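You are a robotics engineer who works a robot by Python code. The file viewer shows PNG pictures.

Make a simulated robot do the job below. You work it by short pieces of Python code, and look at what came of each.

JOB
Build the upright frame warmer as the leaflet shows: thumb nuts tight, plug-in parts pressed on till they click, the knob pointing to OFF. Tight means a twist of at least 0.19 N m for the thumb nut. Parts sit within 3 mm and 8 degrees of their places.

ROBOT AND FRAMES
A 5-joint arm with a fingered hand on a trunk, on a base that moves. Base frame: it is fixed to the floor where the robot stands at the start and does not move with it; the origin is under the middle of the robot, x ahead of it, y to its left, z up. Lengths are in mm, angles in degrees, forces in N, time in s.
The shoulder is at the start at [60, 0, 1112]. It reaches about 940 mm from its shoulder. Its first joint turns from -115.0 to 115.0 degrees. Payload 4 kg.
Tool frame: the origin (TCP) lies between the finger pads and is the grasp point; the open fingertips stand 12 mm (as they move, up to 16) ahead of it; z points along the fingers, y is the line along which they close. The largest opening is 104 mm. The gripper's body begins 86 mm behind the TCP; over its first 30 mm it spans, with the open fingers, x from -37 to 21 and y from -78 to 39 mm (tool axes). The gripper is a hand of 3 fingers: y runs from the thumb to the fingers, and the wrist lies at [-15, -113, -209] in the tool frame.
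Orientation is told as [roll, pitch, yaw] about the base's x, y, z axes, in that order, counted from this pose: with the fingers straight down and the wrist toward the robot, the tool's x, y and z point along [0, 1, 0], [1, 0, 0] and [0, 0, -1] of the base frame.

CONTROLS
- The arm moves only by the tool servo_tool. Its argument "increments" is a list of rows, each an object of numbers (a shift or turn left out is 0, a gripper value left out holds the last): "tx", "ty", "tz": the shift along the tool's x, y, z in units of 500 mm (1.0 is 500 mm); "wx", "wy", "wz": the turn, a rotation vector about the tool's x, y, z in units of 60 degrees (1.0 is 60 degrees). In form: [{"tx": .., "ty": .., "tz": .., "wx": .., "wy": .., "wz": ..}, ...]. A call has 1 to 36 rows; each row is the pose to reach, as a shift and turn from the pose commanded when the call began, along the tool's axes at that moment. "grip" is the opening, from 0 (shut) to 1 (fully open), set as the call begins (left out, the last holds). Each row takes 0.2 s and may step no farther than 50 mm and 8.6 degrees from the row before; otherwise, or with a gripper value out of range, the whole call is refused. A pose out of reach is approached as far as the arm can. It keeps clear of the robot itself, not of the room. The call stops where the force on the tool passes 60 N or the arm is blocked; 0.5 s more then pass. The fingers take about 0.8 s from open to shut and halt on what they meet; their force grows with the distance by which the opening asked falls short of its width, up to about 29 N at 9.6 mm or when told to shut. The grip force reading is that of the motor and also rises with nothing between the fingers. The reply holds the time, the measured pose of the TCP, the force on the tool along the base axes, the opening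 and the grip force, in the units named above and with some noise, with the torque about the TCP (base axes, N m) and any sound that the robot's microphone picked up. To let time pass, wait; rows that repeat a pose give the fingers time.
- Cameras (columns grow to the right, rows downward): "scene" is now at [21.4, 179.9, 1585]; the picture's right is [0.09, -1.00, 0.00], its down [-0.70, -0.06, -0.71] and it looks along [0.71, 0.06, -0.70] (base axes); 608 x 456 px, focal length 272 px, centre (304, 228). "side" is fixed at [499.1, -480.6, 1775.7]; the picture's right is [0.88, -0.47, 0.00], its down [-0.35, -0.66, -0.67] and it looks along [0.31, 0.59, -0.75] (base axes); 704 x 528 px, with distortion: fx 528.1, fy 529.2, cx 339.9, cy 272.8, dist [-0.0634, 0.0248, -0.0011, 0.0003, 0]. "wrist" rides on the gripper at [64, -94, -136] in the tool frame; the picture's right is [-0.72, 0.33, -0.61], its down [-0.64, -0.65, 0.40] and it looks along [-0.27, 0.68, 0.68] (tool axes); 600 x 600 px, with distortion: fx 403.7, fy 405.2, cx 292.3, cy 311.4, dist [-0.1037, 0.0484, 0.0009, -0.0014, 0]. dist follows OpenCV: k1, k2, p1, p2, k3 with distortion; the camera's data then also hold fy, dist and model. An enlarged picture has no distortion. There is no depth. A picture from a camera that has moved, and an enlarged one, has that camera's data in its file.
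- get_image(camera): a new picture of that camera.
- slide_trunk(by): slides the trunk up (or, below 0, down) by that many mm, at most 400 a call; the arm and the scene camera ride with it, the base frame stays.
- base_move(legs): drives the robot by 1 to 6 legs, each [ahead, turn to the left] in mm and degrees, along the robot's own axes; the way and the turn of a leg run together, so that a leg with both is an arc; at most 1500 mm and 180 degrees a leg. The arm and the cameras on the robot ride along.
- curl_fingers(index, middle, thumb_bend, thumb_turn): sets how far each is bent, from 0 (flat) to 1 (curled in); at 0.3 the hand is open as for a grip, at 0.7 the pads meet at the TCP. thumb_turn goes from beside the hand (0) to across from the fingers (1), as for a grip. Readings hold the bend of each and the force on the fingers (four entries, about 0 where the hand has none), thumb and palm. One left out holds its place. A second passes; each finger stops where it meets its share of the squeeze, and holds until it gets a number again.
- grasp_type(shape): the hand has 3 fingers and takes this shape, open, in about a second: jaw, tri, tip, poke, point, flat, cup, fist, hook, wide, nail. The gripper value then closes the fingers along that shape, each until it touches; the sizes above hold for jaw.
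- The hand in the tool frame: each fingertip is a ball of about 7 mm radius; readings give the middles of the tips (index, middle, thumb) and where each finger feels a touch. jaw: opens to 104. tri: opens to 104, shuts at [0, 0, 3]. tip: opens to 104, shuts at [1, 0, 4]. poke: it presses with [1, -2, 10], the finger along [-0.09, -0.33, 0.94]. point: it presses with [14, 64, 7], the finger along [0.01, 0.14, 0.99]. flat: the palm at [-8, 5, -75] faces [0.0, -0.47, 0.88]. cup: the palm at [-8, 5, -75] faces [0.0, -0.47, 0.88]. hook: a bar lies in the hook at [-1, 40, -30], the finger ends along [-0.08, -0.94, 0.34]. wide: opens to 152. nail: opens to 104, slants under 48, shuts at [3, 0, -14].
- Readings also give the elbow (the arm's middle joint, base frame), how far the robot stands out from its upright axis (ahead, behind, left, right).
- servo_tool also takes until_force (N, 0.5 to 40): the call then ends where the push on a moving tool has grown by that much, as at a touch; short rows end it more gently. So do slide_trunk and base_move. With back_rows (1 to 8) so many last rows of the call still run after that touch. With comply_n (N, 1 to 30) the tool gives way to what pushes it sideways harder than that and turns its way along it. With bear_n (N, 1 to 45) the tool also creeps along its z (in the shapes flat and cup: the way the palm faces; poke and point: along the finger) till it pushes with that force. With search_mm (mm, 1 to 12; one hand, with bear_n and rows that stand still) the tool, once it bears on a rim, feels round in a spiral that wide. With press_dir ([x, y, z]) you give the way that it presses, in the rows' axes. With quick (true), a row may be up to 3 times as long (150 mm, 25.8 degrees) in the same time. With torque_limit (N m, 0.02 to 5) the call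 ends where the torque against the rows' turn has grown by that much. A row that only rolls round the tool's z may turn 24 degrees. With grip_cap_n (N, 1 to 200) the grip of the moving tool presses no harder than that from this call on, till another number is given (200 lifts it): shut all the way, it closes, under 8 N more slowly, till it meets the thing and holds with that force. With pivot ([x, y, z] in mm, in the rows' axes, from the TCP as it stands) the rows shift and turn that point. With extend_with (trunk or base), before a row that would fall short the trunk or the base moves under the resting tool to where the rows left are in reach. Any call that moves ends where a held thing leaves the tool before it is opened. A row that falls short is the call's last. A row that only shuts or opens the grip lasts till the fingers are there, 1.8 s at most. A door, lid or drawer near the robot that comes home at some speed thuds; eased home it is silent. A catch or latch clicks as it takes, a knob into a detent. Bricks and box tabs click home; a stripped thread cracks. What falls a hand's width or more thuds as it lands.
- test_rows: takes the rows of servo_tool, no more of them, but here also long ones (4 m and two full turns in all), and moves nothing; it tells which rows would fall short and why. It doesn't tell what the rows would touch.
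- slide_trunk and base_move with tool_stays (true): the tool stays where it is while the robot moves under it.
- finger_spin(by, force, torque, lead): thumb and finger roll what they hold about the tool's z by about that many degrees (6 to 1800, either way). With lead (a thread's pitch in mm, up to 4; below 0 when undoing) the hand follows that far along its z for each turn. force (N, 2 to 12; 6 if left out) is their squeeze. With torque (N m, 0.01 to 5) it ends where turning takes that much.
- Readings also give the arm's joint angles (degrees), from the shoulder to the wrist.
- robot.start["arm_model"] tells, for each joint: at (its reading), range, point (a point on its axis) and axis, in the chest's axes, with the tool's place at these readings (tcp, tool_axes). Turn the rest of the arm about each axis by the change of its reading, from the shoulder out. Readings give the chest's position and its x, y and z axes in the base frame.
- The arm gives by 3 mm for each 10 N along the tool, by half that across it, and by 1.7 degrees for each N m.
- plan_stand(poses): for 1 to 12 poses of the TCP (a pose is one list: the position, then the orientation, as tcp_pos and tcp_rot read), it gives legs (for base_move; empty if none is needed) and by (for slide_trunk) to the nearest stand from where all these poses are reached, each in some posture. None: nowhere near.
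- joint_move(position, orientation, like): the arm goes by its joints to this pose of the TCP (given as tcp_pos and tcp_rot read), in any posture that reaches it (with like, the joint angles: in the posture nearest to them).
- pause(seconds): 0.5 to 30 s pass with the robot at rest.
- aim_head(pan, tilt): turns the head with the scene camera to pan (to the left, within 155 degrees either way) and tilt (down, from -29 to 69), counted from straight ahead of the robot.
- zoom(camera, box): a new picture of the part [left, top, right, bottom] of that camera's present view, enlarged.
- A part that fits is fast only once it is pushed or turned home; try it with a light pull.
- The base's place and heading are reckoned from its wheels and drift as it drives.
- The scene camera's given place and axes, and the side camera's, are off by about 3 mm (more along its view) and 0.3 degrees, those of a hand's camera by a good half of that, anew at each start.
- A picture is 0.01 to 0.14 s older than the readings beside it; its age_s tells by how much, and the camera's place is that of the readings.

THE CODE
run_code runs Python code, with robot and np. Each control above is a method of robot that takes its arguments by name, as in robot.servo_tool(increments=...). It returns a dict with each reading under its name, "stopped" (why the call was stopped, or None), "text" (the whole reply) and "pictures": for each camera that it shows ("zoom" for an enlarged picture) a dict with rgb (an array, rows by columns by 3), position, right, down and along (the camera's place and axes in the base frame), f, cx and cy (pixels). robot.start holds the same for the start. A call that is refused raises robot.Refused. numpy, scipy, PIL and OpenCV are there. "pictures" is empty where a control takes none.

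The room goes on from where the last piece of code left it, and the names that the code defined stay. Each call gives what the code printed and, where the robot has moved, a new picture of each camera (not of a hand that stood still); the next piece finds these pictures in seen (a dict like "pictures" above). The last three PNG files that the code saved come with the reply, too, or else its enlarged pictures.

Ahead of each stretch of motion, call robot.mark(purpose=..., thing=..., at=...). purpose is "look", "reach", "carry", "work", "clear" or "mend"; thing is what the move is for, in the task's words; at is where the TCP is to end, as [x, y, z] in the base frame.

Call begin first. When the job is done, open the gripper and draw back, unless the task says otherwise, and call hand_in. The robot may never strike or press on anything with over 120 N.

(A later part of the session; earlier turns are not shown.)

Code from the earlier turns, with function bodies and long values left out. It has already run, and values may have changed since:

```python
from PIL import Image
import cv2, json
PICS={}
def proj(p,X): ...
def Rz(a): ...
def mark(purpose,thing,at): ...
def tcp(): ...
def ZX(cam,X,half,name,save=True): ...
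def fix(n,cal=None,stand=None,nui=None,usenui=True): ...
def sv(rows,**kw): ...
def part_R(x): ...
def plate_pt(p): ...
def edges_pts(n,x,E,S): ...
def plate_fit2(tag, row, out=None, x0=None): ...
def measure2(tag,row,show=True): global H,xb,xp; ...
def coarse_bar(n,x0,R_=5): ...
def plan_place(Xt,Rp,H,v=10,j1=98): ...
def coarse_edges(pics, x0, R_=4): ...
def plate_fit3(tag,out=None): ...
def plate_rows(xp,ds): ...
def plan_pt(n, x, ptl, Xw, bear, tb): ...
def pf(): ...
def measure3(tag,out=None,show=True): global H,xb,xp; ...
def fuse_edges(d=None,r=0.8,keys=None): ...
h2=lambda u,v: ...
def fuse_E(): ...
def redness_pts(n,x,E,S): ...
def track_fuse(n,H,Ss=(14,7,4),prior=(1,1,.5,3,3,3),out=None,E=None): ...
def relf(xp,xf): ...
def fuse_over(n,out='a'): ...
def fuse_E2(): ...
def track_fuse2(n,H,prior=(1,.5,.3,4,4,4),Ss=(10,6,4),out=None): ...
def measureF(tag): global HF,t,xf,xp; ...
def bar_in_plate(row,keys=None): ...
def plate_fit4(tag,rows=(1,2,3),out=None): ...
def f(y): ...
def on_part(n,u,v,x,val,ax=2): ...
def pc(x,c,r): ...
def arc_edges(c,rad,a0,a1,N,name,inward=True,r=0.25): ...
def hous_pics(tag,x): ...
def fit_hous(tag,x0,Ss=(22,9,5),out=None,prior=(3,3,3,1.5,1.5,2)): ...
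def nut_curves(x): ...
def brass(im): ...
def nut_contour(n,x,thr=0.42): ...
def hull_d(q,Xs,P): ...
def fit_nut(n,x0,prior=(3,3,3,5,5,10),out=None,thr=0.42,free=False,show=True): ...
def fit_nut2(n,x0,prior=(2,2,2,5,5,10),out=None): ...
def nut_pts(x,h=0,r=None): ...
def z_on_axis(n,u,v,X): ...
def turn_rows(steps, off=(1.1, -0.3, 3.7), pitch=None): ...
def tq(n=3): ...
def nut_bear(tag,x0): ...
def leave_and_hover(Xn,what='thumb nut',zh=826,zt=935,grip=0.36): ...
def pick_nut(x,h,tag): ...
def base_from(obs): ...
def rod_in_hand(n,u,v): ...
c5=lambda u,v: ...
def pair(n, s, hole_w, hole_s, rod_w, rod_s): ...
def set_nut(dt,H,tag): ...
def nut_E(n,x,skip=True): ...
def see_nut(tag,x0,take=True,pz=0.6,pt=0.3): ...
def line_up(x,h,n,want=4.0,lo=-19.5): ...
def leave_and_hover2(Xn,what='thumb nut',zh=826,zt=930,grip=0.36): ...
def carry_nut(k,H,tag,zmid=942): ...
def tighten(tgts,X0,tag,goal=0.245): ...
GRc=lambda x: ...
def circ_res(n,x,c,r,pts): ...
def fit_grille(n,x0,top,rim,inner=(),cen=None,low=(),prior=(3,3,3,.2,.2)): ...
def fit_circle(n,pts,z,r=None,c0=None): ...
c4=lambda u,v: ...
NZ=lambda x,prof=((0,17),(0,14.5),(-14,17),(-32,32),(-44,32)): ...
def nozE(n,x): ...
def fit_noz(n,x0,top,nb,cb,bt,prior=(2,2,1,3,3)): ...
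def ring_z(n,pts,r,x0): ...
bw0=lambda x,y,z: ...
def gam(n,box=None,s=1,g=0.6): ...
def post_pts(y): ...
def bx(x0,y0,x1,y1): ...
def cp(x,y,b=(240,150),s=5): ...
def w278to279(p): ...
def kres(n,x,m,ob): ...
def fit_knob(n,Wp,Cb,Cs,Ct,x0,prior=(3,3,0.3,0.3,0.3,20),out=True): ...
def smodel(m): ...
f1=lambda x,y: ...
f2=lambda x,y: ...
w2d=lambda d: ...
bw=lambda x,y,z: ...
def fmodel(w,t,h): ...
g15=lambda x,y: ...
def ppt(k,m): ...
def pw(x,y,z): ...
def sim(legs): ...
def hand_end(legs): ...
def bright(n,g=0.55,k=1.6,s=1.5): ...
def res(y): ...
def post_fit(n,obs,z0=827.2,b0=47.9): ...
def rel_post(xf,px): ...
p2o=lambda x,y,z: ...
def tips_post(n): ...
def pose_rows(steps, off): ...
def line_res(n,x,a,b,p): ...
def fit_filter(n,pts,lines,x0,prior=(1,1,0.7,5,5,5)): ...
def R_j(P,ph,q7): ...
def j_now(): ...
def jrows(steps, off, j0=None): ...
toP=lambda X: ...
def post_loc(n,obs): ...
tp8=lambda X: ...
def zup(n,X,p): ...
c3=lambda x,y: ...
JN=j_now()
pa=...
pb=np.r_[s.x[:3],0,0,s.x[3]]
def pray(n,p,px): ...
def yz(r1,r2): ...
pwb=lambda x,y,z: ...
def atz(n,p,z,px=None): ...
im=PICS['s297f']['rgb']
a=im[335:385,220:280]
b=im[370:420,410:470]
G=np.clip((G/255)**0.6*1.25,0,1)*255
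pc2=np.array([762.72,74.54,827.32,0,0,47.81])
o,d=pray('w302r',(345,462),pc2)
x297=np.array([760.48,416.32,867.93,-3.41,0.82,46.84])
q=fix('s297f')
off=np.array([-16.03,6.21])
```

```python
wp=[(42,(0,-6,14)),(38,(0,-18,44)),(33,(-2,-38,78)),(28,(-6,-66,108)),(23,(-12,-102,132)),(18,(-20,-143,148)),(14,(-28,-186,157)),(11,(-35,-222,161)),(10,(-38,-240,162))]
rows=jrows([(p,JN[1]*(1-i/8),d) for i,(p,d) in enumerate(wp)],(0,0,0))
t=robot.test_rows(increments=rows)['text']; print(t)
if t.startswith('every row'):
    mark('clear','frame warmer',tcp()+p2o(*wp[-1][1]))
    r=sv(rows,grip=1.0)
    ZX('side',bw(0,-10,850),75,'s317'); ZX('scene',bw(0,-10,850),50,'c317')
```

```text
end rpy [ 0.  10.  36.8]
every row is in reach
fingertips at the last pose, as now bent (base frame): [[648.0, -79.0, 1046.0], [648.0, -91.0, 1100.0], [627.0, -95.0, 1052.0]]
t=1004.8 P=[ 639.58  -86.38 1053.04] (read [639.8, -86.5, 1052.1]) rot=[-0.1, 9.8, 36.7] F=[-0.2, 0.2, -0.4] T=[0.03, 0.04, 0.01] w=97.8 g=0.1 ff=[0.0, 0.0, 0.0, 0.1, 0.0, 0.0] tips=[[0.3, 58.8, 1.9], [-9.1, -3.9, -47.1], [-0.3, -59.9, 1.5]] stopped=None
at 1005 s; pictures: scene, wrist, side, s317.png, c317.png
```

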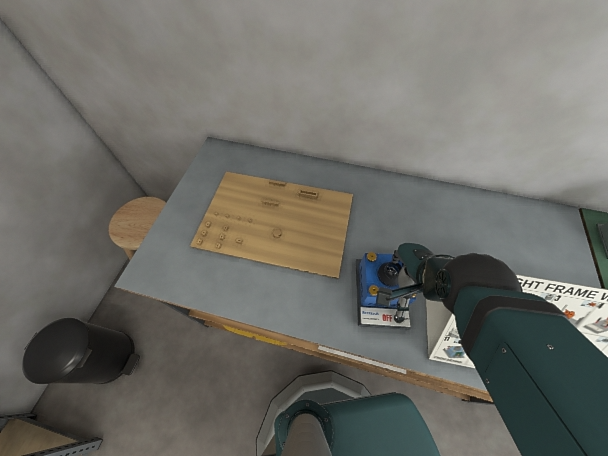

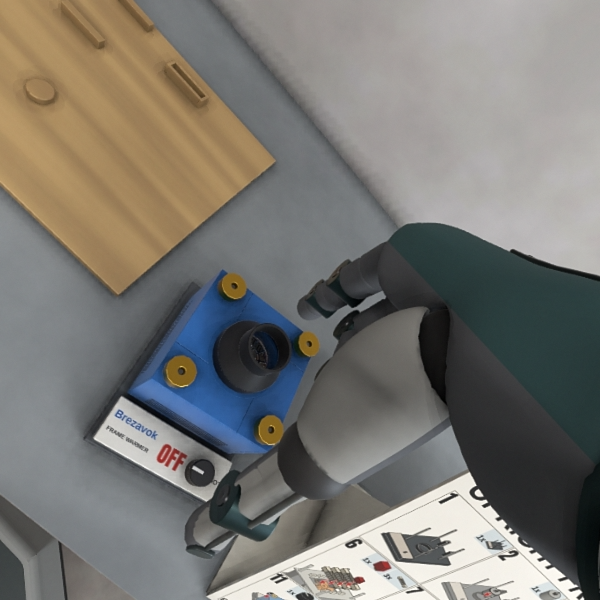

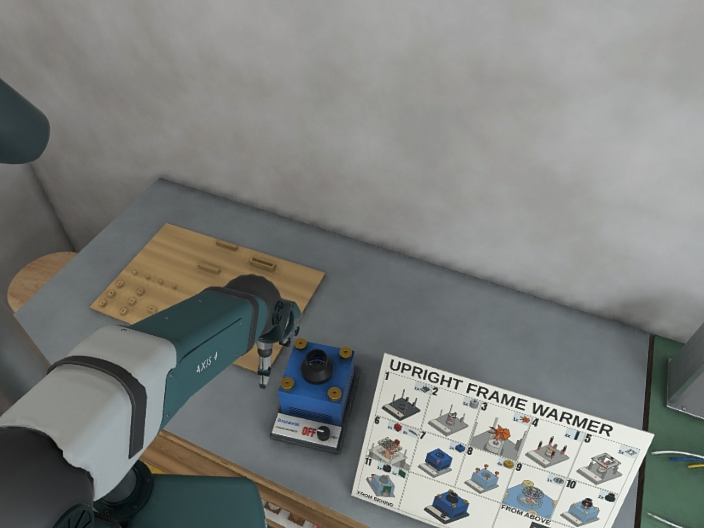

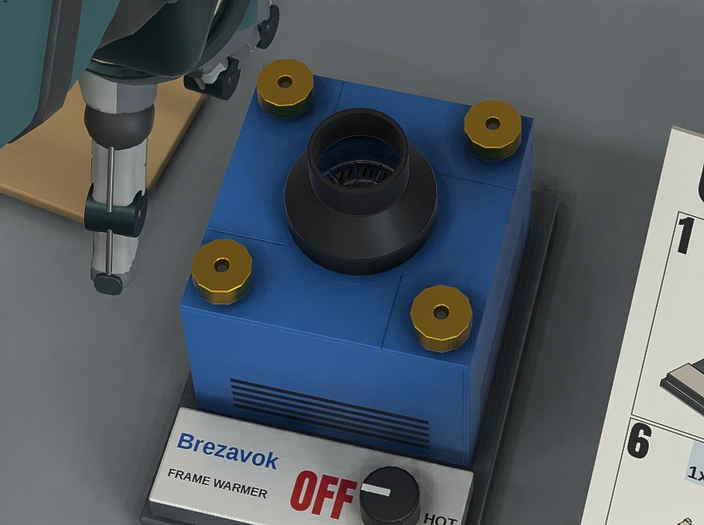

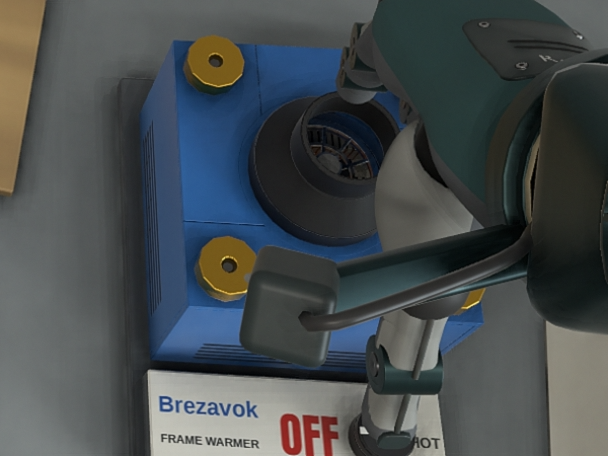

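Request:
hand_in()

```text
Handed in.
```

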